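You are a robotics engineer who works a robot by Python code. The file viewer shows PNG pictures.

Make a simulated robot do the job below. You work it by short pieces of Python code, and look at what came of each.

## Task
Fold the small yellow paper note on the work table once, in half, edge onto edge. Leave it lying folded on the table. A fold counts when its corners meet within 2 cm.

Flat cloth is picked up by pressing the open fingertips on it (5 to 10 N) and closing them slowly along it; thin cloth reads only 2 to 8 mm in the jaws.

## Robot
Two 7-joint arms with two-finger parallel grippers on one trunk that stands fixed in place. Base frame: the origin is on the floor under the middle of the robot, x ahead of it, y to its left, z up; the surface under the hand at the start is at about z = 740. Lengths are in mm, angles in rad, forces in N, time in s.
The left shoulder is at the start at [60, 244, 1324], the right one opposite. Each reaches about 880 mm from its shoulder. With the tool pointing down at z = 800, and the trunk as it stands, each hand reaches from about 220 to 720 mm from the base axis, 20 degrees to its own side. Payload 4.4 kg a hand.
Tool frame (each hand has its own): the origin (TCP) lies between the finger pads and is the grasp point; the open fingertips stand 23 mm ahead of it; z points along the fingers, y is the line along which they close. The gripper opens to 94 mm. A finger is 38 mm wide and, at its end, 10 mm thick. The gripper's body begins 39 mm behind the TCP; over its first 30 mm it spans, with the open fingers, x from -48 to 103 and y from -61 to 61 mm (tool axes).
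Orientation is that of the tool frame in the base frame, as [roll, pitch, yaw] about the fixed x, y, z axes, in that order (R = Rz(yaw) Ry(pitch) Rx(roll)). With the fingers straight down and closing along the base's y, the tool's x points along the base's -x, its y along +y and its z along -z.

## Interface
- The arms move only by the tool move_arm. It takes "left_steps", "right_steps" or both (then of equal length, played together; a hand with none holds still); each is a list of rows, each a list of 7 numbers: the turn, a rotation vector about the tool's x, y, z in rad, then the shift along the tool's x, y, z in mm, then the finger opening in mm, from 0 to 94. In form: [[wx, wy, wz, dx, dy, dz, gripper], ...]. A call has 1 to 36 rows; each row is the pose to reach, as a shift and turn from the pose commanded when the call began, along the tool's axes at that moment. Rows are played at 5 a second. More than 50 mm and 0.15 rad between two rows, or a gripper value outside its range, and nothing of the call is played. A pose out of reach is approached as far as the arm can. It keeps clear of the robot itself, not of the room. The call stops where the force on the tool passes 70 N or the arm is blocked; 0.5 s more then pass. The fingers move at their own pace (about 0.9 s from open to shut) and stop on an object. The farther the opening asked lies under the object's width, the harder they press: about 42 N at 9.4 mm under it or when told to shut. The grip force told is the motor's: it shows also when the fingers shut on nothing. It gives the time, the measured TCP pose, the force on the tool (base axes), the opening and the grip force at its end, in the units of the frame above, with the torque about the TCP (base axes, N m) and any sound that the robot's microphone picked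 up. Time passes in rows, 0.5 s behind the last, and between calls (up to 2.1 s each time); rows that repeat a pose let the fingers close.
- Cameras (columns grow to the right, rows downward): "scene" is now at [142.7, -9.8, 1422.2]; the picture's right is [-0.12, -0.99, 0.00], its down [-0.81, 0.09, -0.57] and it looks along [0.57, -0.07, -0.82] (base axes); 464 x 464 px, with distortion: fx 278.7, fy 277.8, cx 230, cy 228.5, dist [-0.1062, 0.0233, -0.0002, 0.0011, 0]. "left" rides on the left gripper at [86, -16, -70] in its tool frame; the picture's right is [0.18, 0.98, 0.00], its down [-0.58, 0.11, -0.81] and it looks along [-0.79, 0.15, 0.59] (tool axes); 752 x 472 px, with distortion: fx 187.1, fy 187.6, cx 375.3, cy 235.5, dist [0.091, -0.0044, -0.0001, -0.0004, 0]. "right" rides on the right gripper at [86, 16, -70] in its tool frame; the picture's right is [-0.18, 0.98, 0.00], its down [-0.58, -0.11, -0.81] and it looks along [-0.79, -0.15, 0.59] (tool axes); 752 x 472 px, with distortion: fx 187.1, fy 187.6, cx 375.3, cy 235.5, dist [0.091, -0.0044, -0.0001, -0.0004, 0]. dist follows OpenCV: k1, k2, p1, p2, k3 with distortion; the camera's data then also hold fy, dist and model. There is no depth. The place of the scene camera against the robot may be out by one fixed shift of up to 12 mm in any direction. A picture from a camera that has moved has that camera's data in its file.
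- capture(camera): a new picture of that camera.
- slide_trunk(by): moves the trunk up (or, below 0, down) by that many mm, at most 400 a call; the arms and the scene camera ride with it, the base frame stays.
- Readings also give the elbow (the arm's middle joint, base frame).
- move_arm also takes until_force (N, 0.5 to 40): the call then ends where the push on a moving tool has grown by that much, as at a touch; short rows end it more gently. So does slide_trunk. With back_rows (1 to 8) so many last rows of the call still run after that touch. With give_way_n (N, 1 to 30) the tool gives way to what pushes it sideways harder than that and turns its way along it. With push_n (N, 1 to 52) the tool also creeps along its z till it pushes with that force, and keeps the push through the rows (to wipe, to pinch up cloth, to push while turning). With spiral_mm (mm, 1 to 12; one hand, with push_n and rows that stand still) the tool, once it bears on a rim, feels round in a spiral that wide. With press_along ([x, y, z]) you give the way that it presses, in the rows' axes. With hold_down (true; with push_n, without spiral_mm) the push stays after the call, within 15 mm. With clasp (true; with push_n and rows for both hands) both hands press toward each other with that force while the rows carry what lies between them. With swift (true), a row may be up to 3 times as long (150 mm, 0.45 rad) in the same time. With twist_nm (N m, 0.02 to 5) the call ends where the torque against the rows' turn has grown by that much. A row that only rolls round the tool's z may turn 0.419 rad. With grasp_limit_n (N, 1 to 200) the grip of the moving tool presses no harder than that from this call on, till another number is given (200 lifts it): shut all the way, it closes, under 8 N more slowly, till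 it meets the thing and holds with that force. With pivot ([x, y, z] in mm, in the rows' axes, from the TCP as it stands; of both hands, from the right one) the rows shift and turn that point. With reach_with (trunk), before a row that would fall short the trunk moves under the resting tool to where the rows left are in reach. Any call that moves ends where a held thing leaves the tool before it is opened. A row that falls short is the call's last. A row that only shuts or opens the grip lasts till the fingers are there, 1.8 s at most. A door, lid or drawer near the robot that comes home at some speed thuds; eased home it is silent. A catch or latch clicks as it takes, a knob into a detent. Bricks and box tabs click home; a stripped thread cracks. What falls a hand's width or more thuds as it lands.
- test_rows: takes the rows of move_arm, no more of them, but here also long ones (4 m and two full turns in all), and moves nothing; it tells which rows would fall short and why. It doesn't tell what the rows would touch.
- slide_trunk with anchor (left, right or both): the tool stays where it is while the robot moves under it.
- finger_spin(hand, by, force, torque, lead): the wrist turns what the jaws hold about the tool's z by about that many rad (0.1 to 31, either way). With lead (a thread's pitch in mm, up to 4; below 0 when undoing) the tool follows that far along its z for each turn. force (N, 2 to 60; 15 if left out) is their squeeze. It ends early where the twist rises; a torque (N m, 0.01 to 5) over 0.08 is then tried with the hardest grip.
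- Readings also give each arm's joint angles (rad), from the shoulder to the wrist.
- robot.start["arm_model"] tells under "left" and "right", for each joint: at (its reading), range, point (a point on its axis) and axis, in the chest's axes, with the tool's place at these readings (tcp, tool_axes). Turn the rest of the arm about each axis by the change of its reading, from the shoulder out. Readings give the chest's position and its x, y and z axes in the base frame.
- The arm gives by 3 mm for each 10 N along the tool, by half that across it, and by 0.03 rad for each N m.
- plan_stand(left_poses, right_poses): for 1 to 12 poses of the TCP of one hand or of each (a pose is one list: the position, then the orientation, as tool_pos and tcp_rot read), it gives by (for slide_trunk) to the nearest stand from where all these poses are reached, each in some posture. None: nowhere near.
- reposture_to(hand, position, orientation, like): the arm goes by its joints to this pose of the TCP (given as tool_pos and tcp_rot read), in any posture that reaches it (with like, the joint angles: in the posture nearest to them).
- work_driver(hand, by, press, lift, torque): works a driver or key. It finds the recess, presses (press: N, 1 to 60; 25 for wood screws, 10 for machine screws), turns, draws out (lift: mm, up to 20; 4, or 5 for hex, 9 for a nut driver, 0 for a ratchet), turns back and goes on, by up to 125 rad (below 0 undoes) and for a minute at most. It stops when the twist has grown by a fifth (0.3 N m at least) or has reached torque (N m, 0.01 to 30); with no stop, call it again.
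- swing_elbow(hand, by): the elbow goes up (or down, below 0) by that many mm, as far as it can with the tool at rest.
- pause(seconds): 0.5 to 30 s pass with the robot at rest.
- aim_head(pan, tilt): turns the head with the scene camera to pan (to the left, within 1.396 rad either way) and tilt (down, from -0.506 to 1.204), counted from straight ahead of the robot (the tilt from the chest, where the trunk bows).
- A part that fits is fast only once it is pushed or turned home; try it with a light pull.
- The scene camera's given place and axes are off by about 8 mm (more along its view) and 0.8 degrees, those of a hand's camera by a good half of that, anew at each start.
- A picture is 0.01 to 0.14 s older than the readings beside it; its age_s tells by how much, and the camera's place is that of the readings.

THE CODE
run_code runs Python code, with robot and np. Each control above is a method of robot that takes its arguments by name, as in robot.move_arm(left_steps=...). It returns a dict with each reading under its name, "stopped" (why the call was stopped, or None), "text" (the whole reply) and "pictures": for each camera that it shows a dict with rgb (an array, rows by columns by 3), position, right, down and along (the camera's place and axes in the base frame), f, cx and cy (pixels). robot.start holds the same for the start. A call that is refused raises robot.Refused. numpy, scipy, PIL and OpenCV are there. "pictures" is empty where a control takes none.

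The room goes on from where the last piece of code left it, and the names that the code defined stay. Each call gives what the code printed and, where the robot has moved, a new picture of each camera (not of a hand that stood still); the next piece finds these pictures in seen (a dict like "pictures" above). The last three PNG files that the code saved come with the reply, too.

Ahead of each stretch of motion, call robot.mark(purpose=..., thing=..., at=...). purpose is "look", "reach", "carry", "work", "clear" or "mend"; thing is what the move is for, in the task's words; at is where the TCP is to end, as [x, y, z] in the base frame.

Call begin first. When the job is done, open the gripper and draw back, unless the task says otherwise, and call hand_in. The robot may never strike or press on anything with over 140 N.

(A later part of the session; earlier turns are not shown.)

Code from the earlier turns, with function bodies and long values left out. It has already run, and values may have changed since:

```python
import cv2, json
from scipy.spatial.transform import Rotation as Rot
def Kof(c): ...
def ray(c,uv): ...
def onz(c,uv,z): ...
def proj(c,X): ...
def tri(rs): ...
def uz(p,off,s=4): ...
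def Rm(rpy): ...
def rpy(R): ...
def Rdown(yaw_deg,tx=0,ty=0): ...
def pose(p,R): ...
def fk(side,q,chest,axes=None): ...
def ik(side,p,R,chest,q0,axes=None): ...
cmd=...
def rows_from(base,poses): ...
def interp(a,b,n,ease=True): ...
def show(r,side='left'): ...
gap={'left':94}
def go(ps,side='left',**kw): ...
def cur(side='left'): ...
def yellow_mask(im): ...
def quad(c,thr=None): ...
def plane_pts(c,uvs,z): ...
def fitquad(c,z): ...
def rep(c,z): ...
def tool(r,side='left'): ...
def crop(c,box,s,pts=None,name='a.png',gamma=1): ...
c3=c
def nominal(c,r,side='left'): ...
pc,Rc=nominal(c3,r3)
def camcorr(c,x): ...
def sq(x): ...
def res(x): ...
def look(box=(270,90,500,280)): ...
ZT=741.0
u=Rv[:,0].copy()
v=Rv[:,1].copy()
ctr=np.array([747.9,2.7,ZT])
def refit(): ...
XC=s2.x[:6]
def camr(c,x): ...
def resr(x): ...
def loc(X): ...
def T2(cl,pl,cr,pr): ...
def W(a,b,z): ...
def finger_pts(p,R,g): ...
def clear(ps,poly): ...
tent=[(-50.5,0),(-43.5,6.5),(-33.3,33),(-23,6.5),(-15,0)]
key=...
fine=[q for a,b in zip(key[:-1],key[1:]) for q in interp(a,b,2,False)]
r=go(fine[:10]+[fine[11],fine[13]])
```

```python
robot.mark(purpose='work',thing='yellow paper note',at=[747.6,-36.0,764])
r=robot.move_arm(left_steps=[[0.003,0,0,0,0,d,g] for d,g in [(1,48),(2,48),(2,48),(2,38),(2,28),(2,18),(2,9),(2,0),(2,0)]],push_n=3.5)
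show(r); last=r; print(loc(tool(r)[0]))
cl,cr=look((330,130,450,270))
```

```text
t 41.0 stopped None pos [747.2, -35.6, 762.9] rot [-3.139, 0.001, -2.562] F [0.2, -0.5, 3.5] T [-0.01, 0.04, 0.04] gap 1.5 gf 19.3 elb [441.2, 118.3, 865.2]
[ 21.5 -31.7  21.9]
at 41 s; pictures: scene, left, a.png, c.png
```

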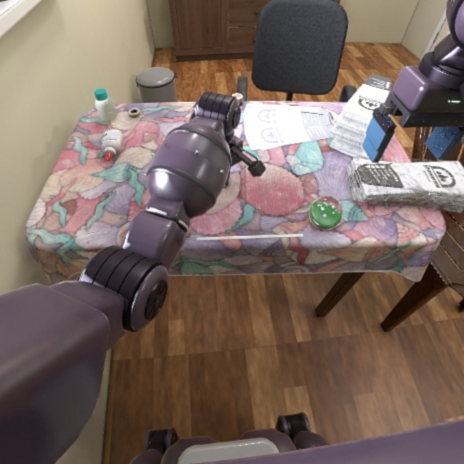

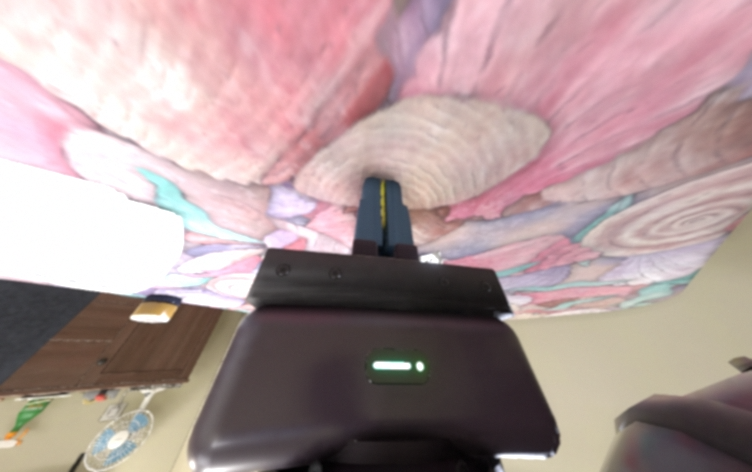

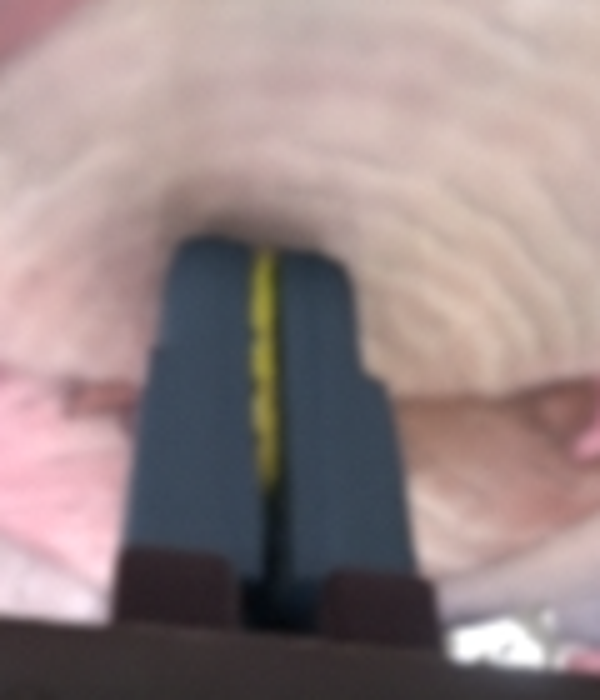

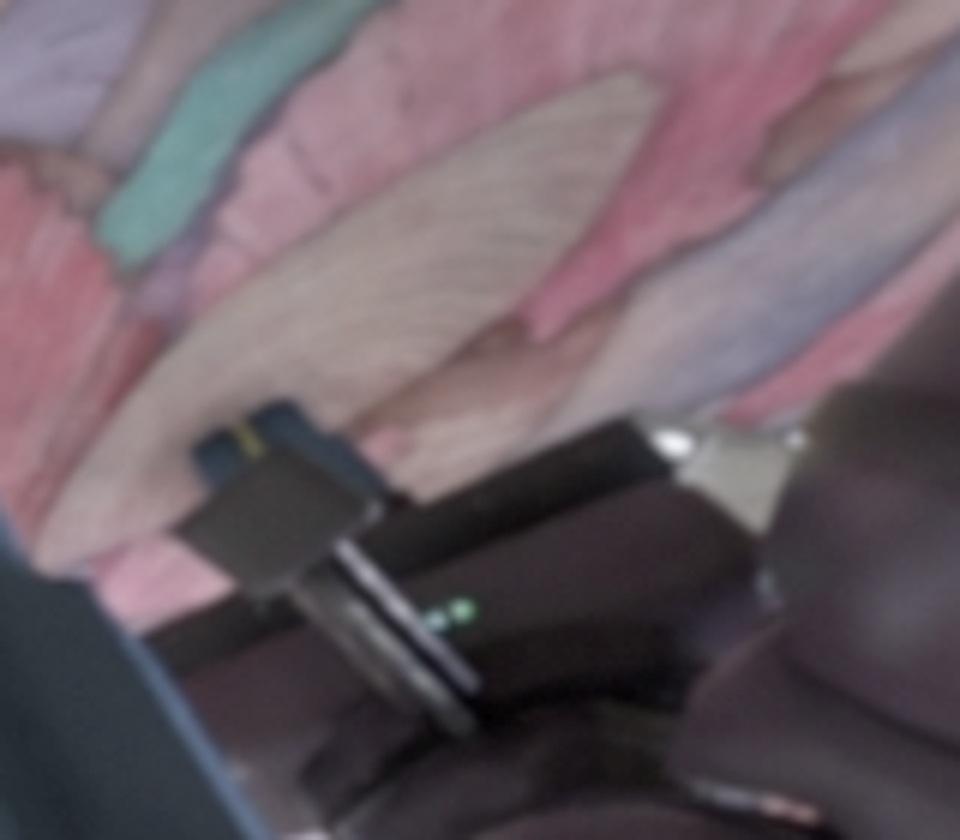

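```python
r=robot.pause(seconds=0.7); show(r); last=r
```

```text
t 41.7 stopped None pos [747.2, -35.6, 762.9] rot [-3.139, 0.001, -2.562] F [-0.3, 0.0, 2.3] T [-0.04, 0.02, 0.01] gap 1.5 gf 19.0 elb [441.2, 118.3, 865.2]
at 42 s; pictures: scene
```

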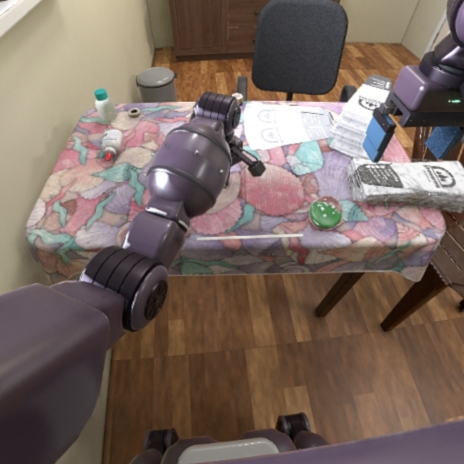

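```python
r=robot.move_arm(left_steps=[[0,0,0,0,0,-1.5,0],[0,0,0,0,0,-3,0],[0,0,0,0,0,-3,0]]); print(r['text']); last=r
```

```text
t: 42.5
left_tool_pos: [747.9, -36.2, 765.5]
left_tcp_rot: [-3.139, 0.001, -2.562]
left_force: [0.2, 0.8, -0.6]
left_ft_torque: [-0.01, -0.01, 0.0]
left_finger_gap: 1.5
left_gripper_force: 19.2
left_joint angles: [1.278, -0.11, -0.047, 1.07, 0.009, -1.838, 1.042]
left_elbow: [441.3, 113.6, 868.7]
right_tool_pos: [564.8, -291.1, 990.6]
right_tcp_rot: [3.141, 0.0, -3.141]
right_force: [-0.9, -0.4, 0.9]
right_ft_torque: [0.03, -0.03, 0.02]
right_finger_gap: 94.0
right_gripper_force: 0.1
right_joint angles: [1.199, 1.445, -0.543, 2.201, 1.614, -1.726, 1.042]
right_elbow: [361.6, -574.0, 1093.4]
left joints allow a turn about the tool's z of: [4.538, -0.524]
trunk travel left (down, up): [-126.0, 262.0]
chest position: [144.8, -0.8, 1118.9]
chest axes: [[0.8983, 0.0, -0.4393], [0.0, 1.0, 0.0], [0.4393, 0.0, 0.8983]]
head pan, tilt: [-0.117, 0.958]
at 42 s; pictures: scene
```

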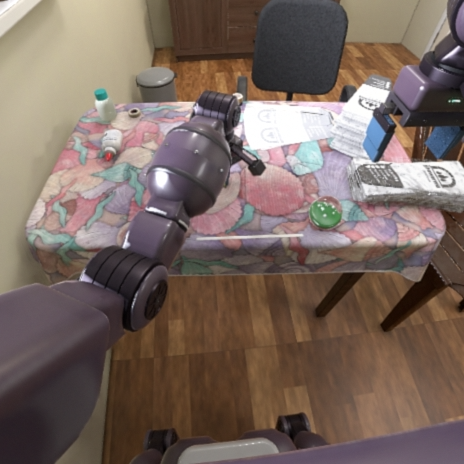

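```python
r=robot.move_arm(left_steps=[[0,0,0,0,0,1,g] for g in (10,20,30,40)]); show(r); last=r
cl,cr=look((310,130,470,280))
```

```text
t 43.5 stopped None pos [747.8, -36.3, 764.7] rot [-3.139, 0.003, -2.562] F [-0.8, -0.3, 0.6] T [0.0, 0.03, -0.01] gap 39.9 gf 0.0 elb [441.3, 113.6, 868.7]
at 44 s; pictures: scene, left, a.png, c.png
```

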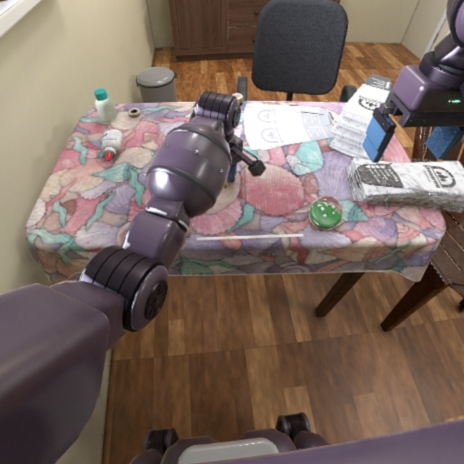

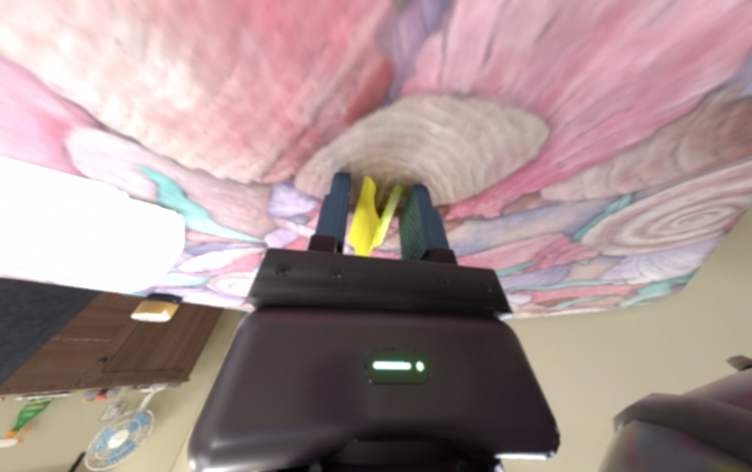

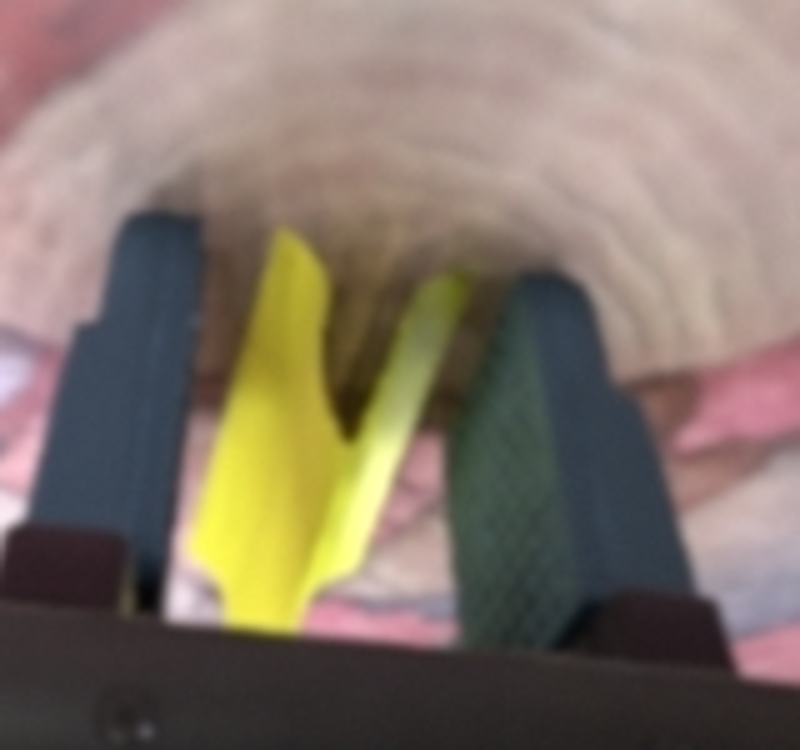

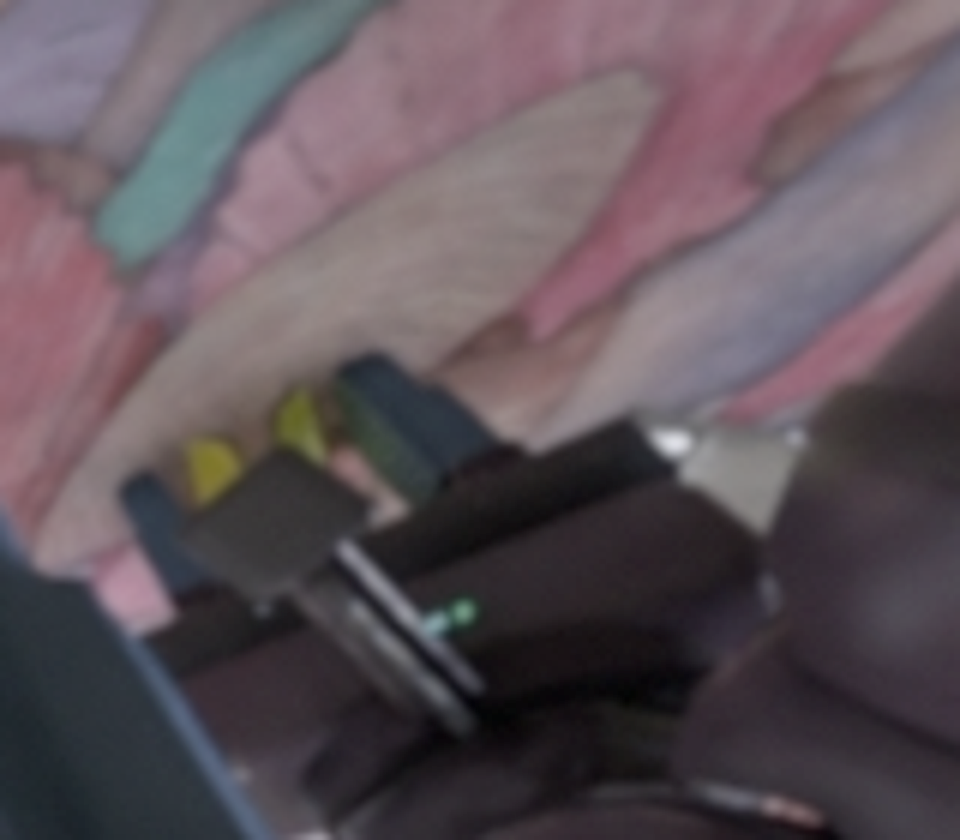

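```python
ZP=740.4
def ontable(c,pts,off,s_): return np.array([loc(onz(camcorr(c,XC),uz(p,off,s_),ZP)) for p in pts])
K=ontable(cl,[(283,226),(472,272),(188,552),(355,574)],(310,130),5); print(K)
print('near',np.linalg.norm(K[0]-K[1]),'far',np.linalg.norm(K[2]-K[3]),'len',np.linalg.norm(K[0]-K[2]),np.linalg.norm(K[1]-K[3]))
a=(K[0]+K[1])/2;b=(K[2]+K[3])/2; print(a,b,np.degrees(np.arctan2((a-b)[1],(a-b)[0])))
print('tool',loc(tool(last)[0]))
crop(cl,(340,165,420,265),12,None,'a.png')
```

```text
[[ 40.36 -42.85  -0.6 ]
 [ 37.95 -17.69  -0.6 ]
 [-33.61 -50.04  -0.6 ]
 [-35.12 -17.87  -0.6 ]]
near 25.270247586445187 far 32.20590949887786 len 74.31168638144119 73.07648673498662
[ 39.15 -30.27  -0.6 ] [-34.36 -33.96  -0.6 ] 2.8715804717093745
tool [ 21.38 -32.62  23.7 ]
at 44 s; pictures: a.png
```

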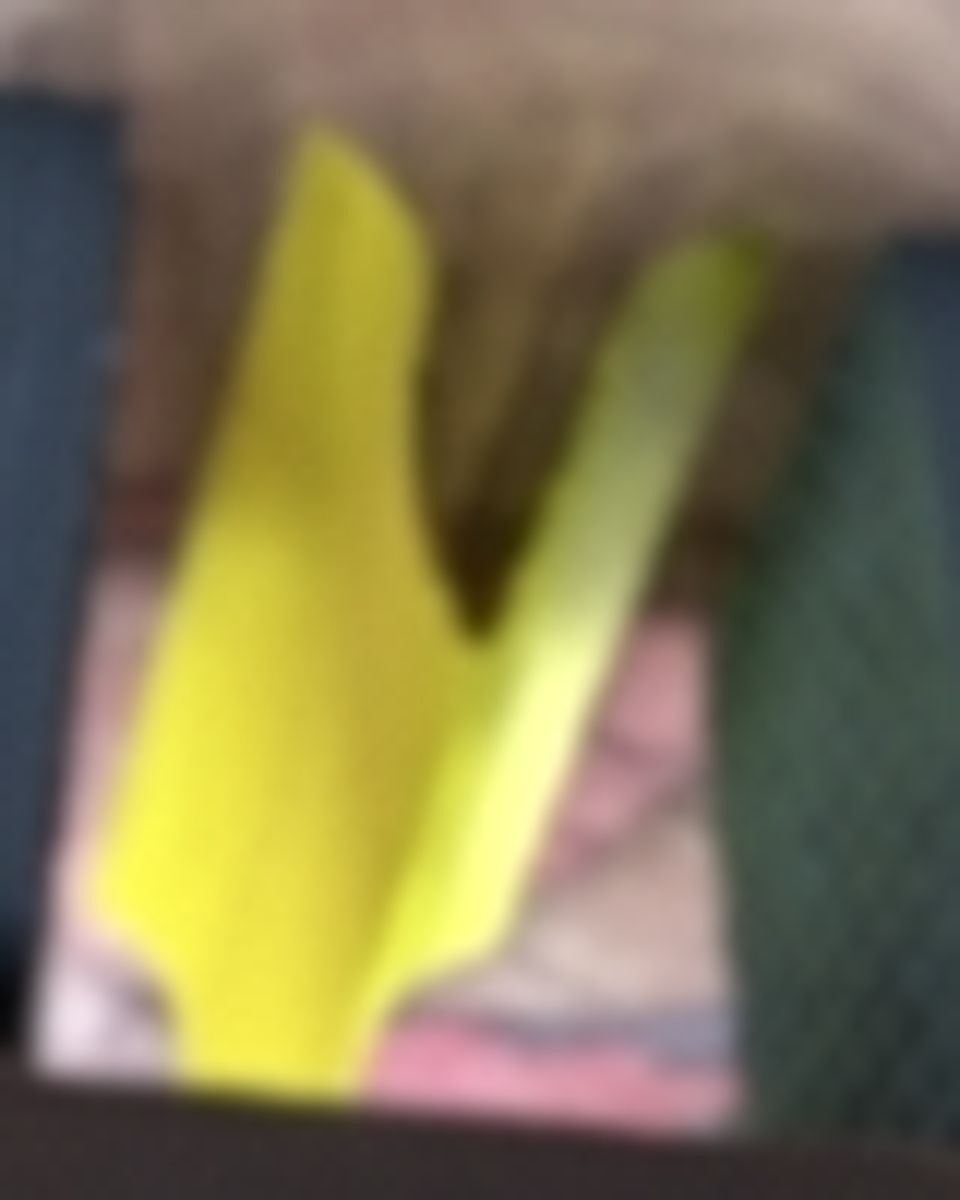

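```python
cmd['left']=tool(last); gap['left']=40
ps=interp(cur(),(W(-18.5,-33.4,23.7),Rdown(33.1+2),46),4)
robot.mark(purpose='reach',thing='yellow paper note',at=[float(a) for a in ps[-1][0]])
ps=[(p+[0,0,h],R,46) for (p,R,g),h in zip(ps,(1,1.5,1,0))]
r=go(ps); last=r; print(loc(tool(r)[0]))
cl,cr=look((310,90,480,280))
```

```text
t 44.8 stopped None pos [781.5, -15.3, 765.5] rot [3.139, -0.002, -2.528] F [0.5, 0.0, -0.6] T [-0.01, 0.02, 0.0] gap 46.3 gf 0.2 elb [466.9, 121.2, 891.4]
[-18.32 -33.43  24.5 ]
at 45 s; pictures: scene, left, a.png, c.png
```

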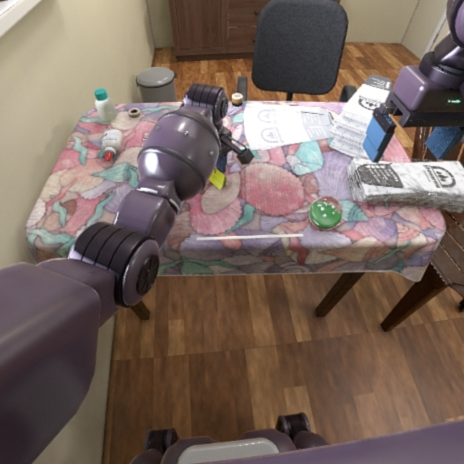

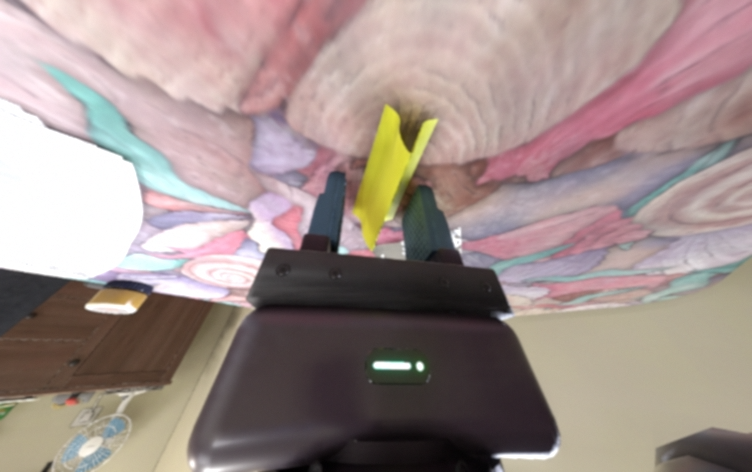

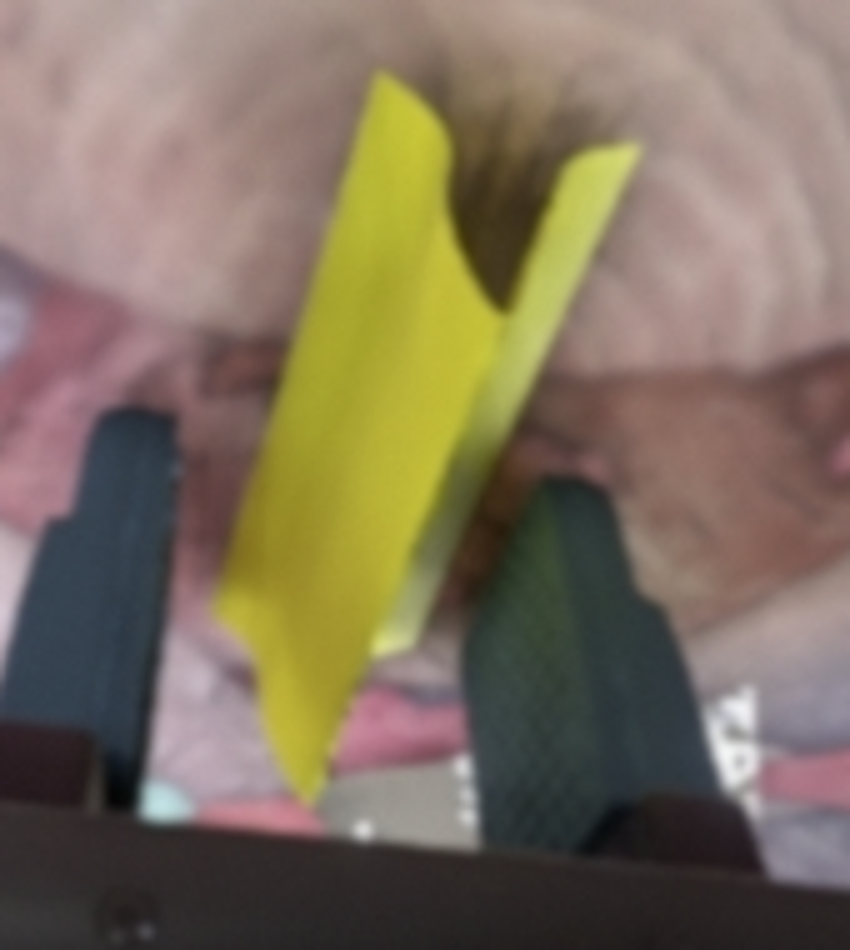

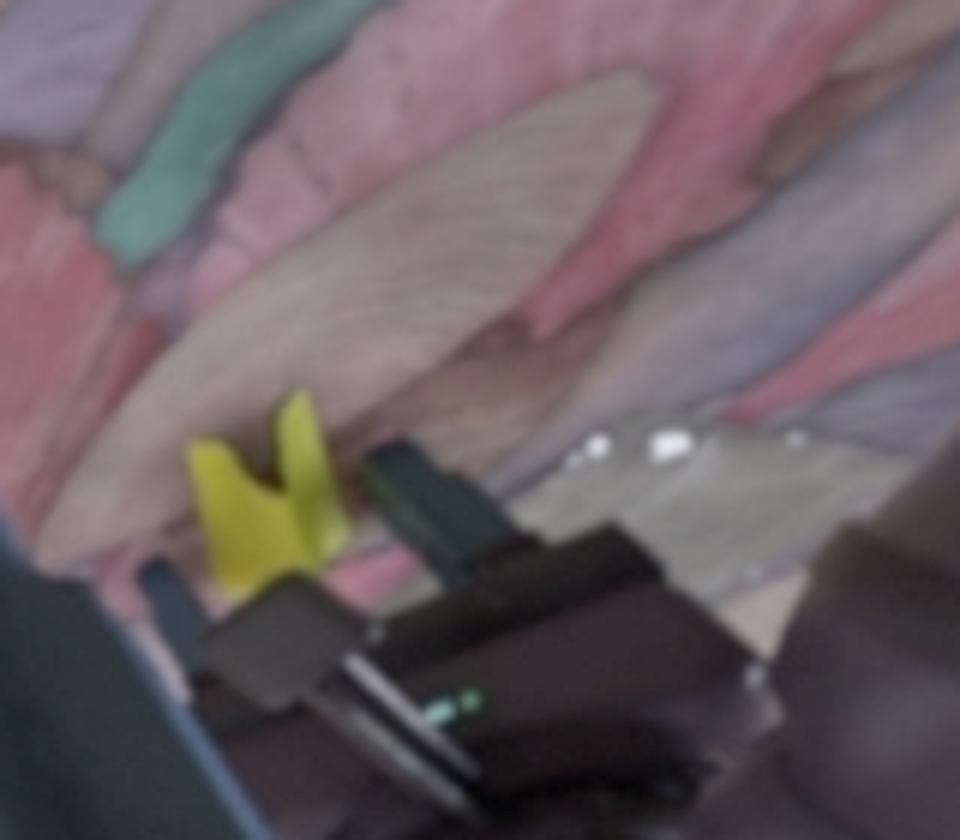

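```python
def onx(c,uv,x0):
    o,d=ray(camcorr(c,XC),uv); t=(x0-(o-ctr)@u)/(d@u); return loc(o+t*d)
print([onx(cl,uz(p,(310,90),5),40)[1:] for p in [(381,68),(440,125),(450,200),(475,275),(500,315),(530,260),(565,160),(642,146)]])
print(ontable(cl,[(381,68),(642,146),(214,606),(412,650)],(310,90),5))
robot.mark(purpose='work',thing='yellow paper note',at=[781.5,-15.3,763])
r=robot.move_arm(left_steps=[[0,0,w,0,0,d,g] for w,d,g in [(0.04,1.2,46),(0.075,2.4,46),(0.075,2.4,46),(0.075,2.4,34),(0.075,2.4,22),(0.075,2.4,11)]],push_n=3.5)
show(r)
r=robot.move_arm(left_steps=[[0,0,0,0,0,0,g] for g in (5,0,0,0)])
show(r); last=r; print(loc(tool(r)[0]))
cl,cr=look((330,90,460,270))
```

```text
[array([-43.98,   4.2 ]), array([-39.15,  12.06]), array([-39.14,  24.12]), array([-37.99,  33.98]), array([-36.58,  38.41]), array([-33.41,  30.28]), array([-28.19,  12.86]), array([-20.01,   6.66])]
[[ 38.35 -43.39  -0.6 ]
 [ 37.44 -17.21  -0.6 ]
 [-34.37 -50.22  -0.6 ]
 [-37.6  -17.49  -0.6 ]]
t 51.6 stopped None pos [782.6, -15.5, 763.0] rot [-3.142, 0.001, -2.603] F [0.2, -0.5, 2.2] T [-0.03, 0.02, -0.02] gap 11.6 gf 0.2 elb [468.4, 126.5, 892.6]
t 53.2 stopped None pos [782.4, -15.4, 763.0] rot [-3.142, 0.001, -2.603] F [1.0, 0.3, 2.9] T [-0.01, 0.04, 0.01] gap 1.7 gf 42.2 elb [468.4, 126.5, 892.6]
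[-19.02 -34.    22.  ]
at 53 s; pictures: scene, left, a.png, c.png
```

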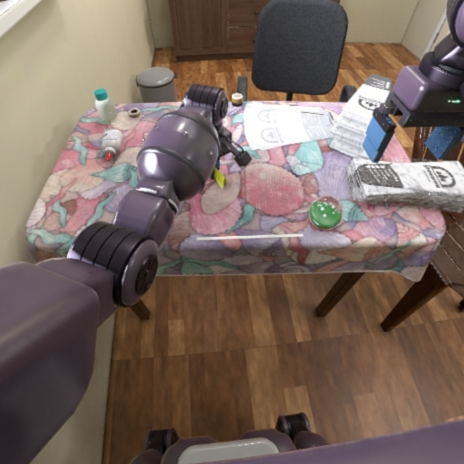

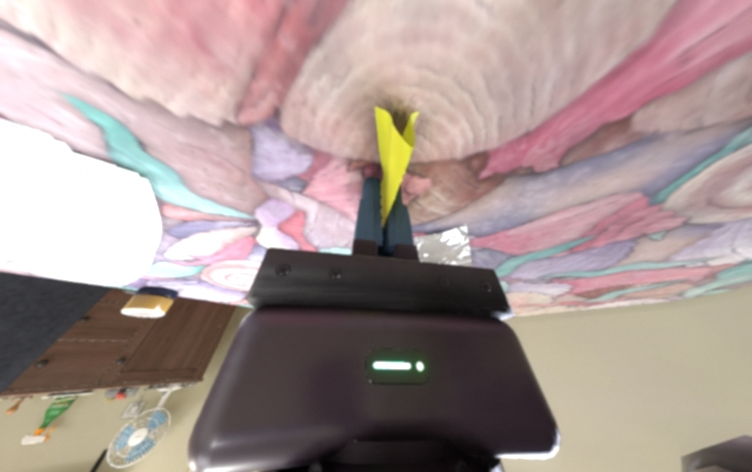

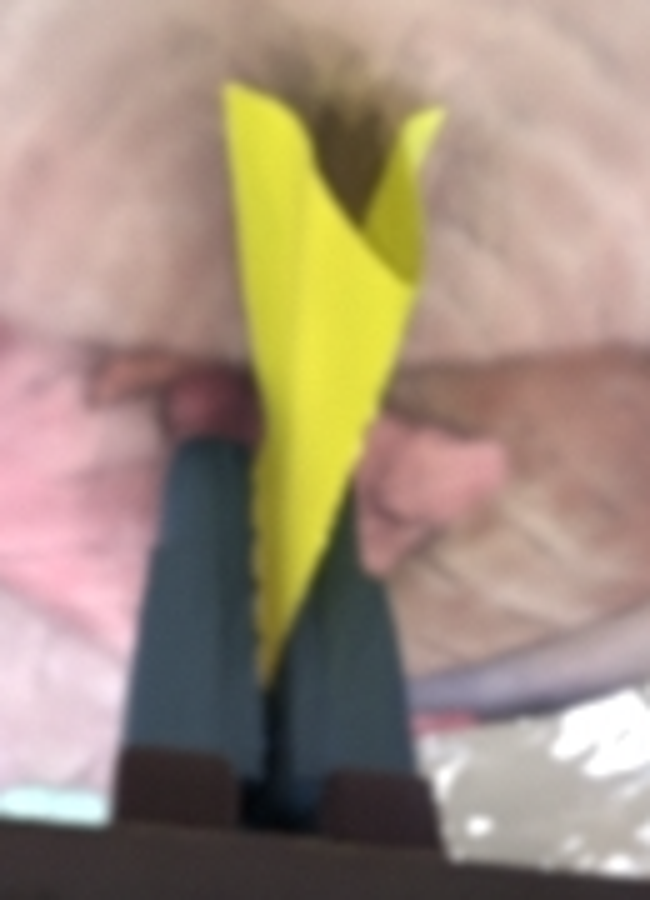

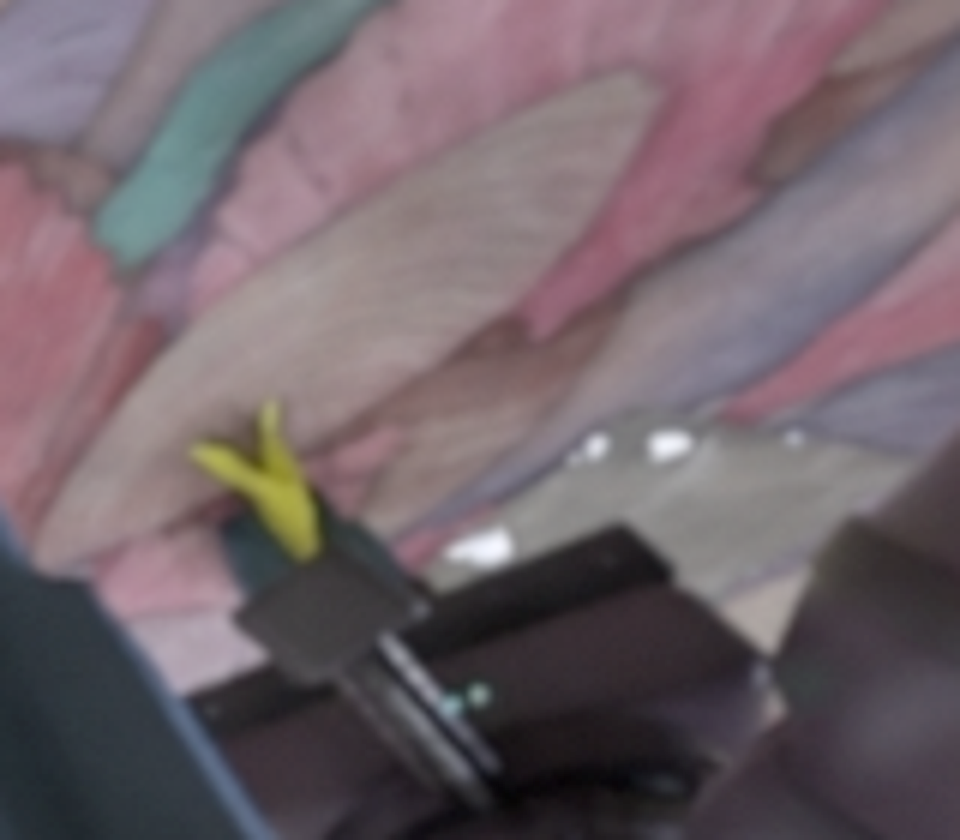

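```python
print(ontable(cl,[(226,82),(446,106)],(330,90),5))
crop(cl,(360,95,430,175),14,None,'b.png')
r=robot.move_arm(left_steps=[[0,0,0,0,0,d,g] for d,g in [(-1.5,0),(-2.5,9),(-3,18),(-3,27),(-3,36)]]); show(r); last=r
cl,cr=look((320,90,470,270))
```

```text
[[ 38.1  -43.47  -0.6 ]
 [ 39.02 -23.15  -0.6 ]]
t 54.7 stopped None pos [782.4, -15.8, 766.8] rot [-3.142, 0.001, -2.603] F [0.0, 1.3, 0.4] T [0.0, 0.03, 0.02] gap 35.6 gf 0.2 elb [467.5, 124.3, 892.8]
at 55 s; pictures: scene, left, b.png, a.png, c.png
```

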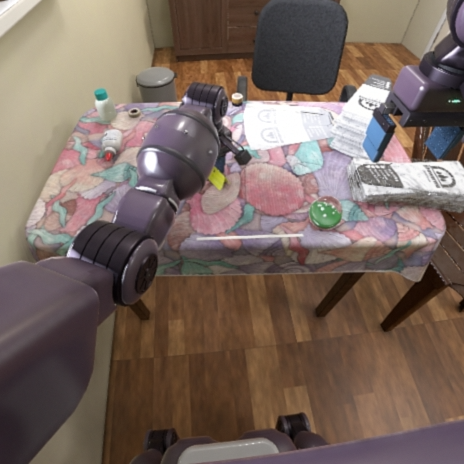

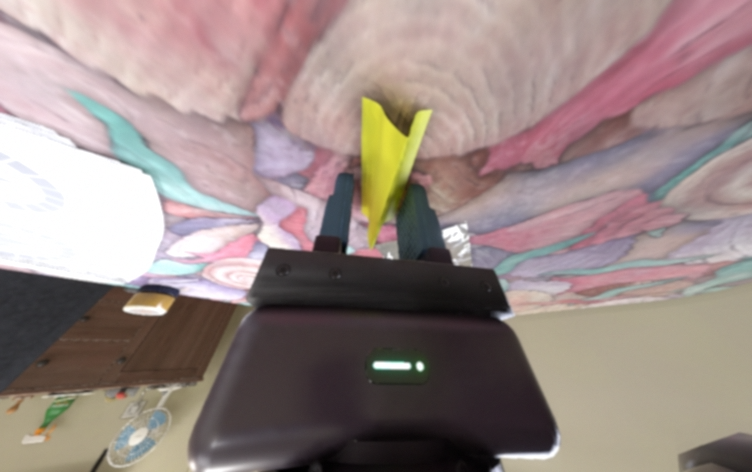

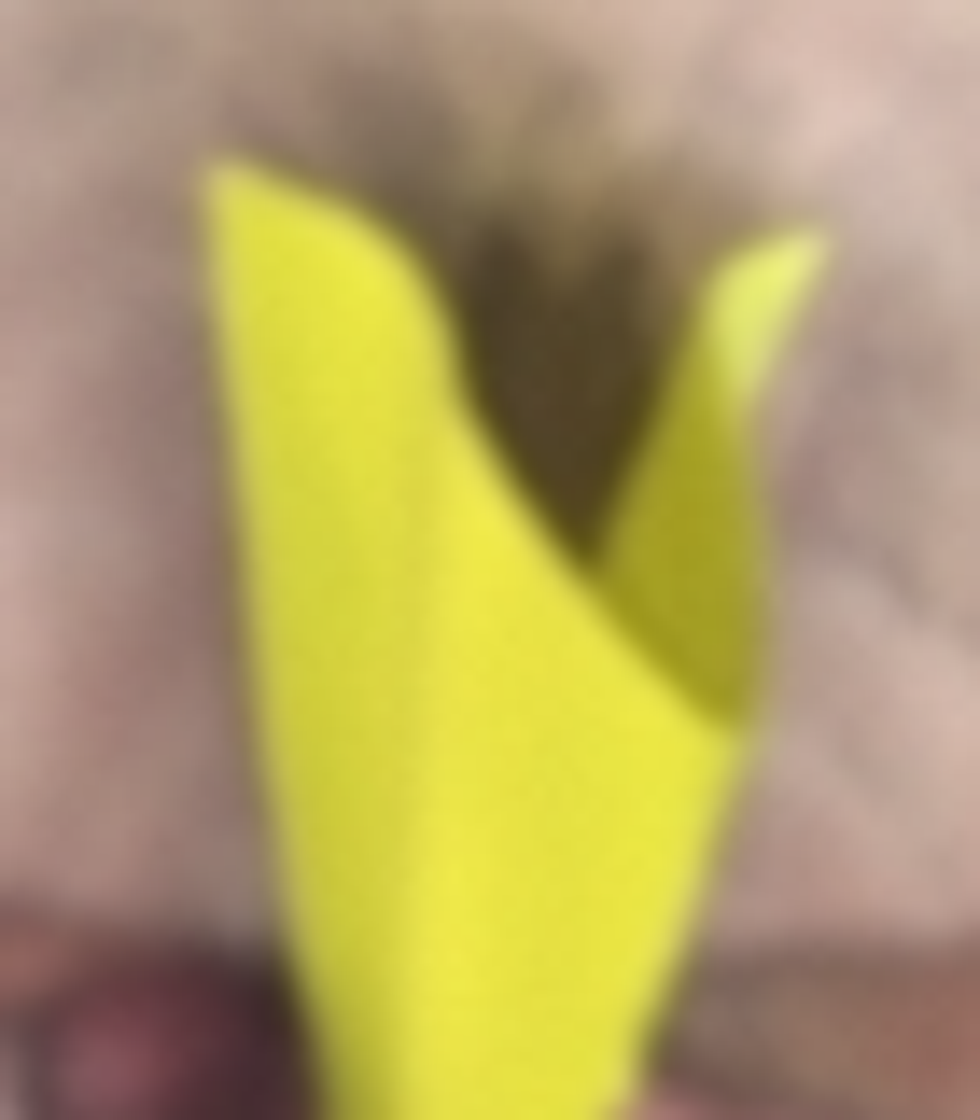

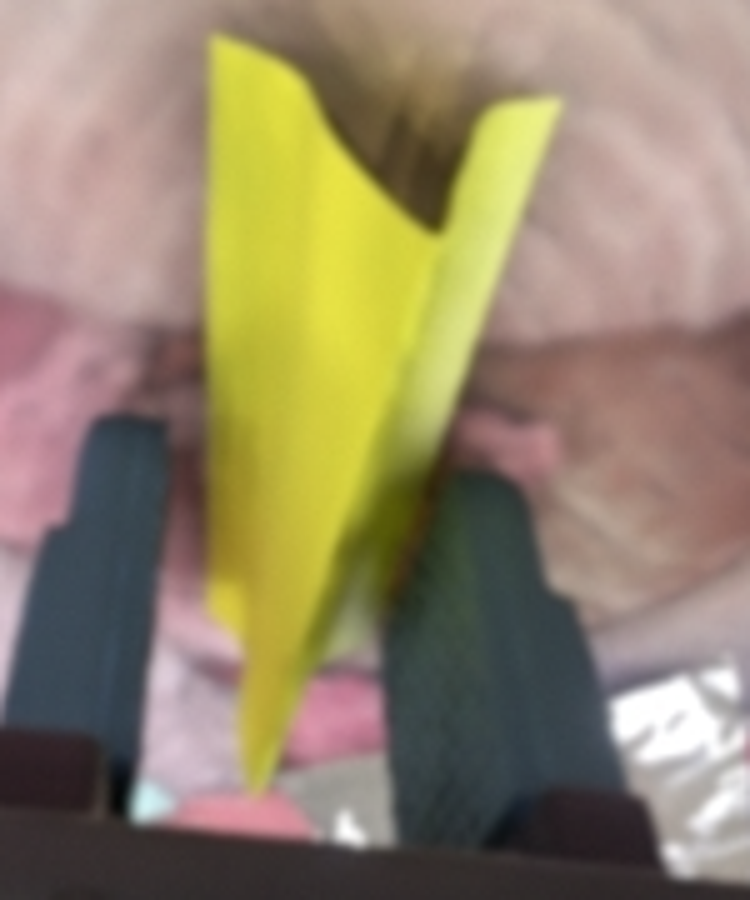

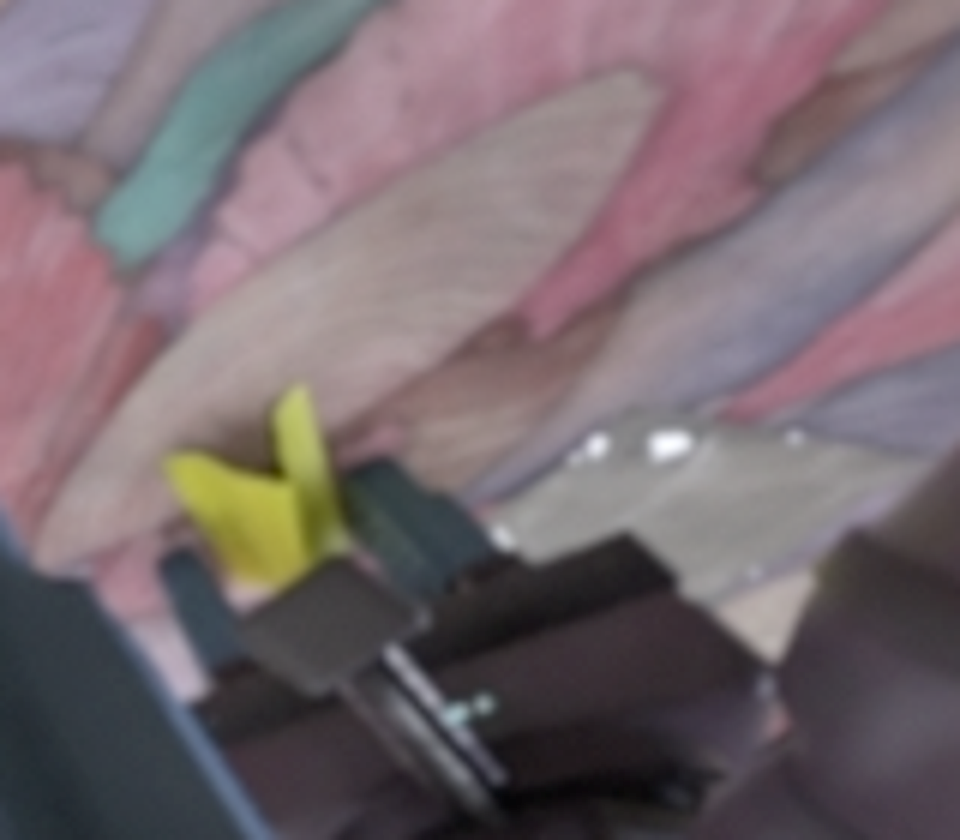

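```python
cl7,cr7,r7=cl,cr,last
print(ontable(cl,[(212,32),(565,96),(208,606),(385,645)],(320,90),5))
print([onx(cl,uz(p,(320,90),5),39)[1:] for p in [(212,32),(300,75),(330,125),(380,185),(440,237),(455,180),(485,112),(565,96)]])
for n,a,b in [('-y near',(212,32),(165,462)),('apex near',(440,237),(292,487)),('+y near',(565,96),(303,382))]:
    print(n,T2(cl,uz(a,(320,90),5),cr,uz(b,(490,90),6)))
for z in (32,34,36): print(z,loc(onz(camcorr(cl,XC),uz((440,237),(320,90),5),ZT+z)),loc(onz(camcorr(cl,XC),uz((258,800),(320,90),5),ZT+z)))
def avgcap(cam,n=6):
    cs=[robot.capture(camera=cam)['pictures'][cam] for i in range(n)]
    c=dict(cs[-1]); c['rgb']=np.mean([k['rgb'] for k in cs],0).round().astype(np.uint8); return c
cl=avgcap('left')
crop(cl,(350,88,440,170),12,None,'a.png'); crop(cl,(345,180,420,260),12,None,'b.png',0.8)
```

```text
[[ 39.14 -51.54  -0.6 ]
 [ 38.79 -18.43  -0.6 ]
 [-33.9  -46.23  -0.6 ]
 [-38.8  -16.75  -0.6 ]]
[array([-51.55,  -1.  ]), array([-43.59,   4.44]), array([-41.11,  12.83]), array([-37.31,  21.58]), array([-33.03,  28.15]), array([-30.96,  18.94]), array([-26.93,   5.77]), array([-18.62,  -0.  ])]
-y near (array([ 41.06, -50.57,   4.48]), np.float64(0.9))
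apex near (array([ 42.71, -33.69,  36.35]), np.float64(1.2))
+y near (array([ 38.61, -17.53,  -0.55]), np.float64(0.9))
32 [ 40.84 -33.92  32.  ] [-37.23 -37.36  32.  ]
34 [ 41.8  -34.39  34.  ] [-34.01 -37.72  34.  ]
36 [ 42.76 -34.86  36.  ] [-30.79 -38.09  36.  ]
at 55 s; pictures: a.png, b.png
```

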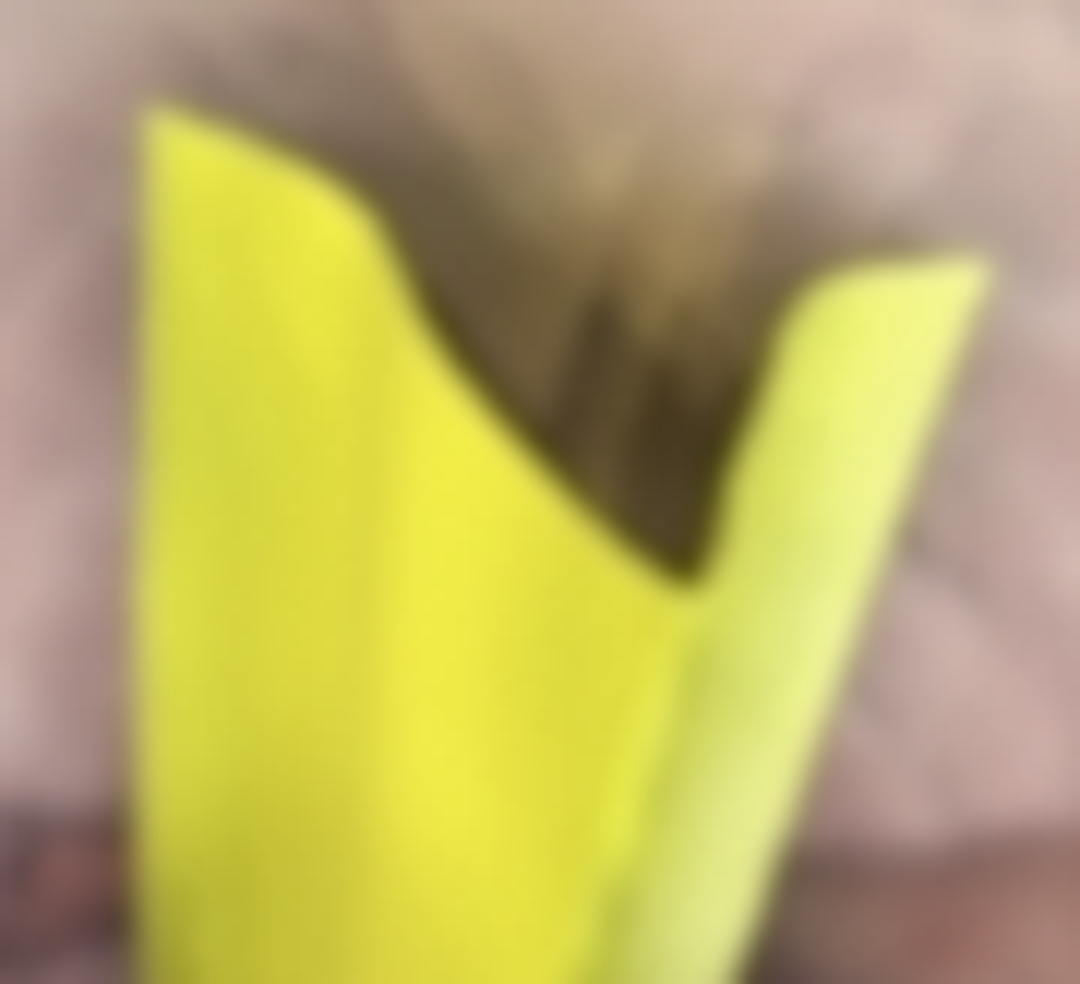

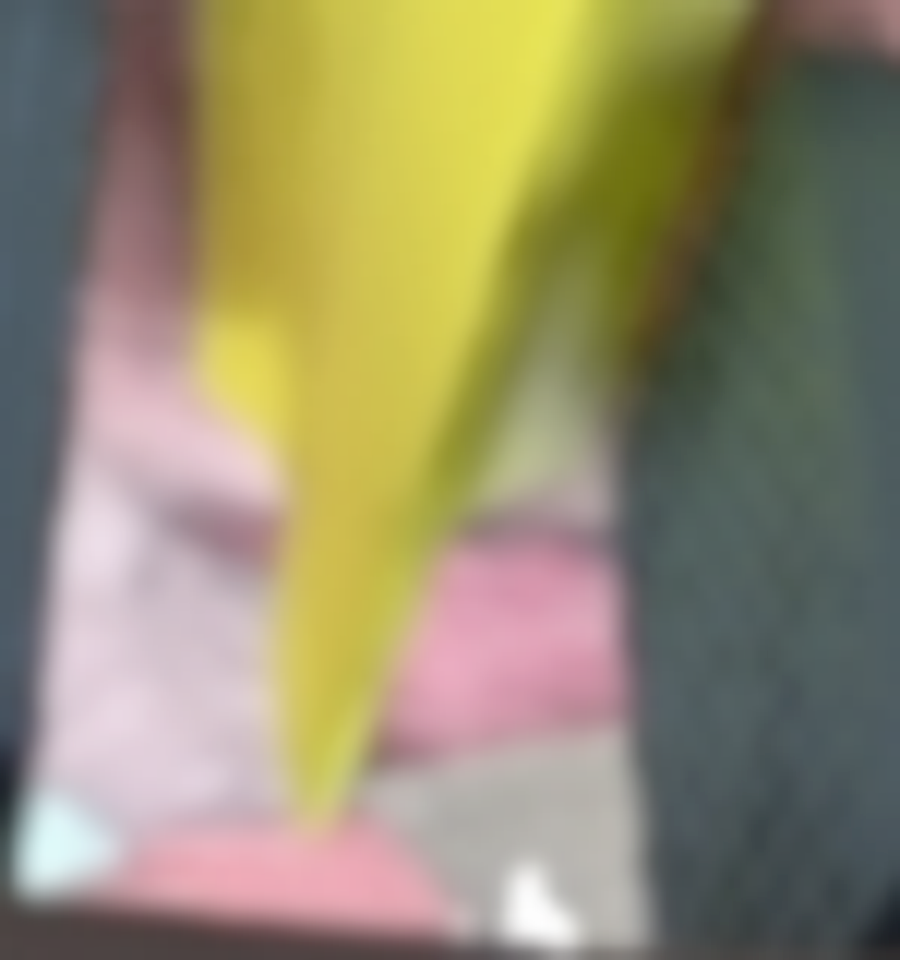

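```python
ZTAB=740.0
cmd['left']=tool(last); gap['left']=36
Rg=Rdown(32.4)
zt=ZTAB+7.5+23-ZT
ps=[(W(-15,-34.4,zt-0.5),Rdown(31.3),33),(W(-7,-34.5,zt),Rdown(31.9),30),(W(0,-34.5,zt),Rg,27),(W(1.5,-34.5,zt),Rg,24)]
ps+=[(W(1.5,-34.5,zt+h),Rg,g) for g,h in [(18,0),(12,0.3),(6,1),(0,1.8),(0,2.2),(0,2.2)]]
robot.mark(purpose='mend',thing='yellow paper note',at=[float(a) for a in ps[-1][0]])
r=go(ps); last=r; print(loc(tool(r)[0]))
cl,cr=look((330,100,450,270))
```

```text
t 68.0 stopped None pos [765.5, -26.6, 770.7] rot [3.14, -0.003, -2.579] F [-0.1, -0.5, -0.1] T [0.0, -0.01, 0.01] gap 1.7 gf 42.0 elb [457.6, 122.3, 881.8]
[  1.26 -34.16  29.7 ]
at 68 s; pictures: scene, left, a.png, c.png
```

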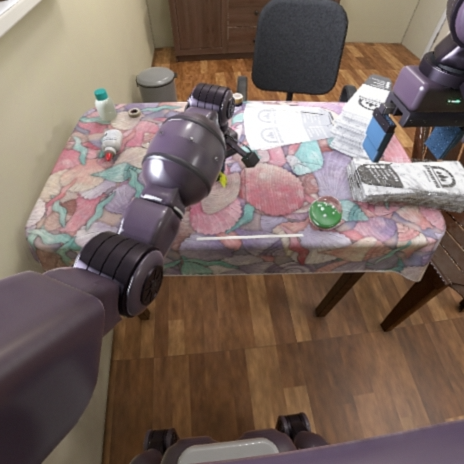

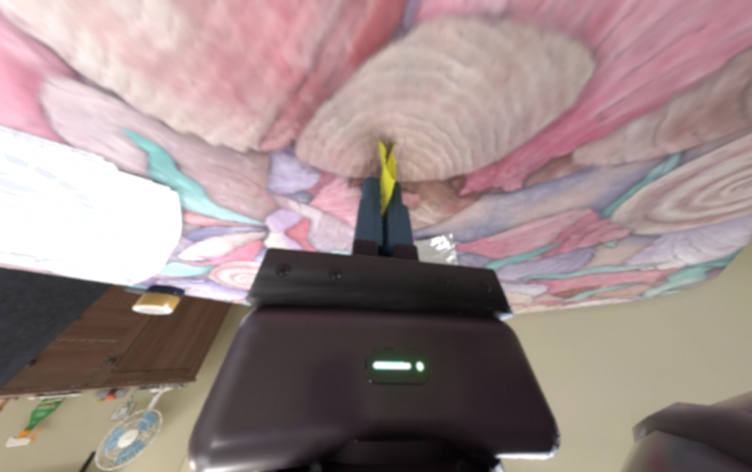

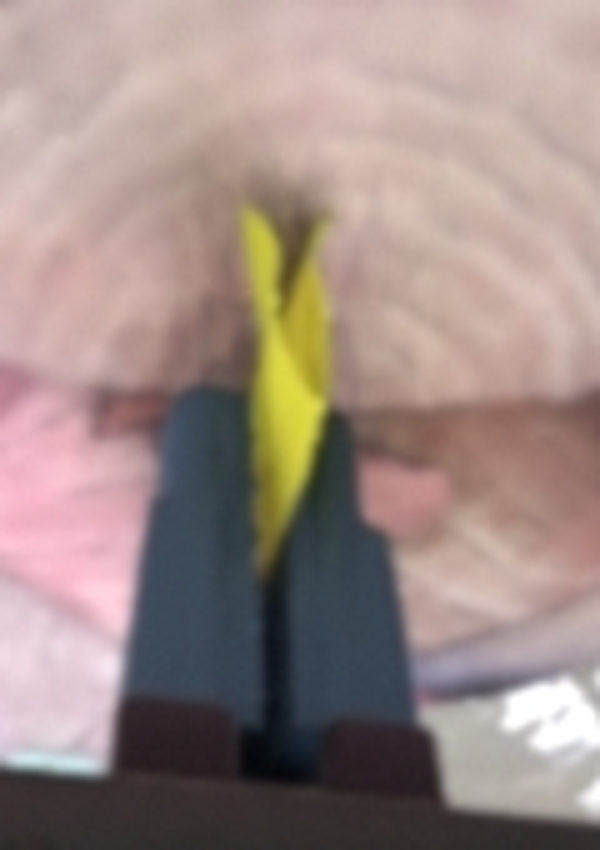

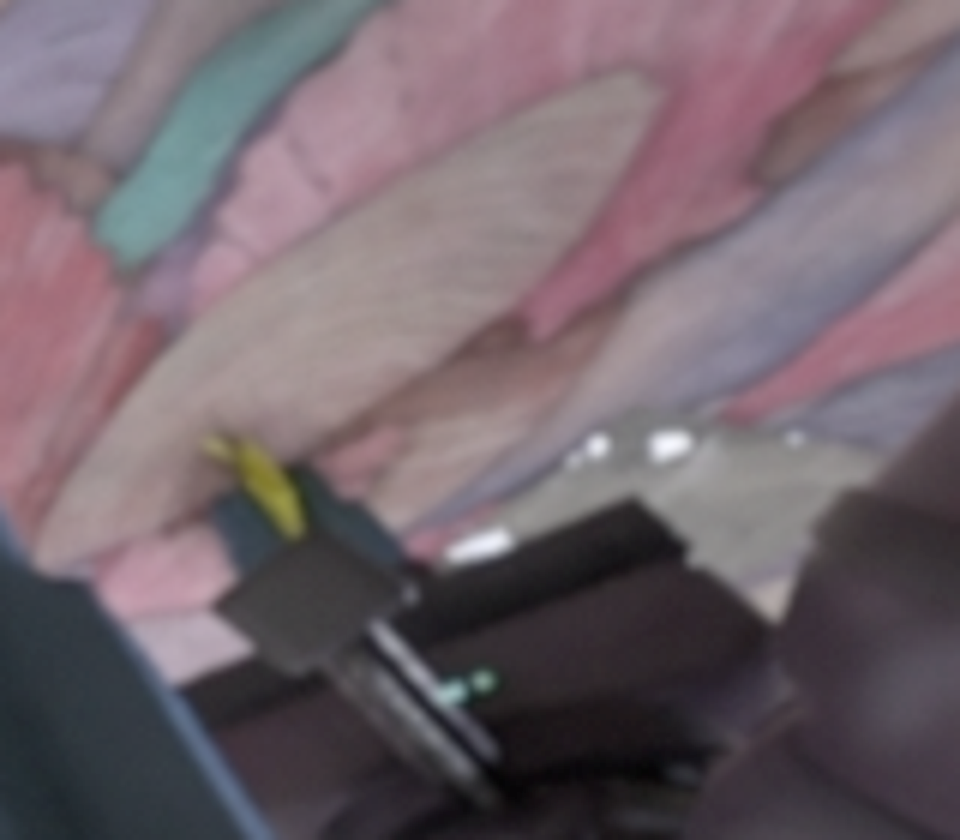

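```python
def tool_ray(uv):
    d=dict(c3); Rn=Rc@Rot.from_rotvec(XC[3:6]).as_matrix(); d['position']=pc+XC[:3]; d['right'],d['down'],d['along']=Rn.T
    return ray(d,uv)
def tool_at(uv,ax,val):
    o,d=tool_ray(uv); return o+d*(val-o[ax])/d[ax]
print('ridge at finger side: now',tool_at(uz((265,578),(330,100),5),0,18.5),' T state',tool_at(uz((335,935),(350,120),10),0,18.5))
for x0 in (37,39,41):
    print(x0,'now',[tool_at(uz(p,(330,100),5),0,x0)[1:] for p in [(243,202),(333,215),(325,405)]],'T',[tool_at(uz(p,(350,120),10),0,x0)[1:] for p in [(325,143),(508,178),(465,555)]])
cl=avgcap('left'); cr=avgcap('right')
crop(cl,(360,130,420,230),12,None,'a.png',0.8); crop(cr,(510,150,560,190),20,None,'b.png',0.8)
sc=avgcap('scene'); crop(sc,(200,155,250,200),20,None,'c.png')
```

```text
ridge at finger side: now [18.5  -1.79 -7.07]  T state [18.5  -1.5  -5.45]
37 now [array([-7.69, 32.59]), array([ 3.  , 33.47]), array([ 0.15, -1.07])] T [array([-5.31, 40.18]), array([ 5.99, 40.24]), array([1.14, 3.37])]
39 now [array([-8.11, 28.67]), array([ 2.19, 29.52]), array([-0.55, -3.78])] T [array([-5.82, 35.99]), array([ 5.07, 36.05]), array([0.4 , 0.51])]
41 now [array([-8.53, 24.75]), array([ 1.38, 25.57]), array([-1.26, -6.48])] T [array([-6.33, 31.79]), array([ 4.15, 31.85]), array([-0.35, -2.35])]
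at 68 s; pictures: a.png, b.png, c.png
```

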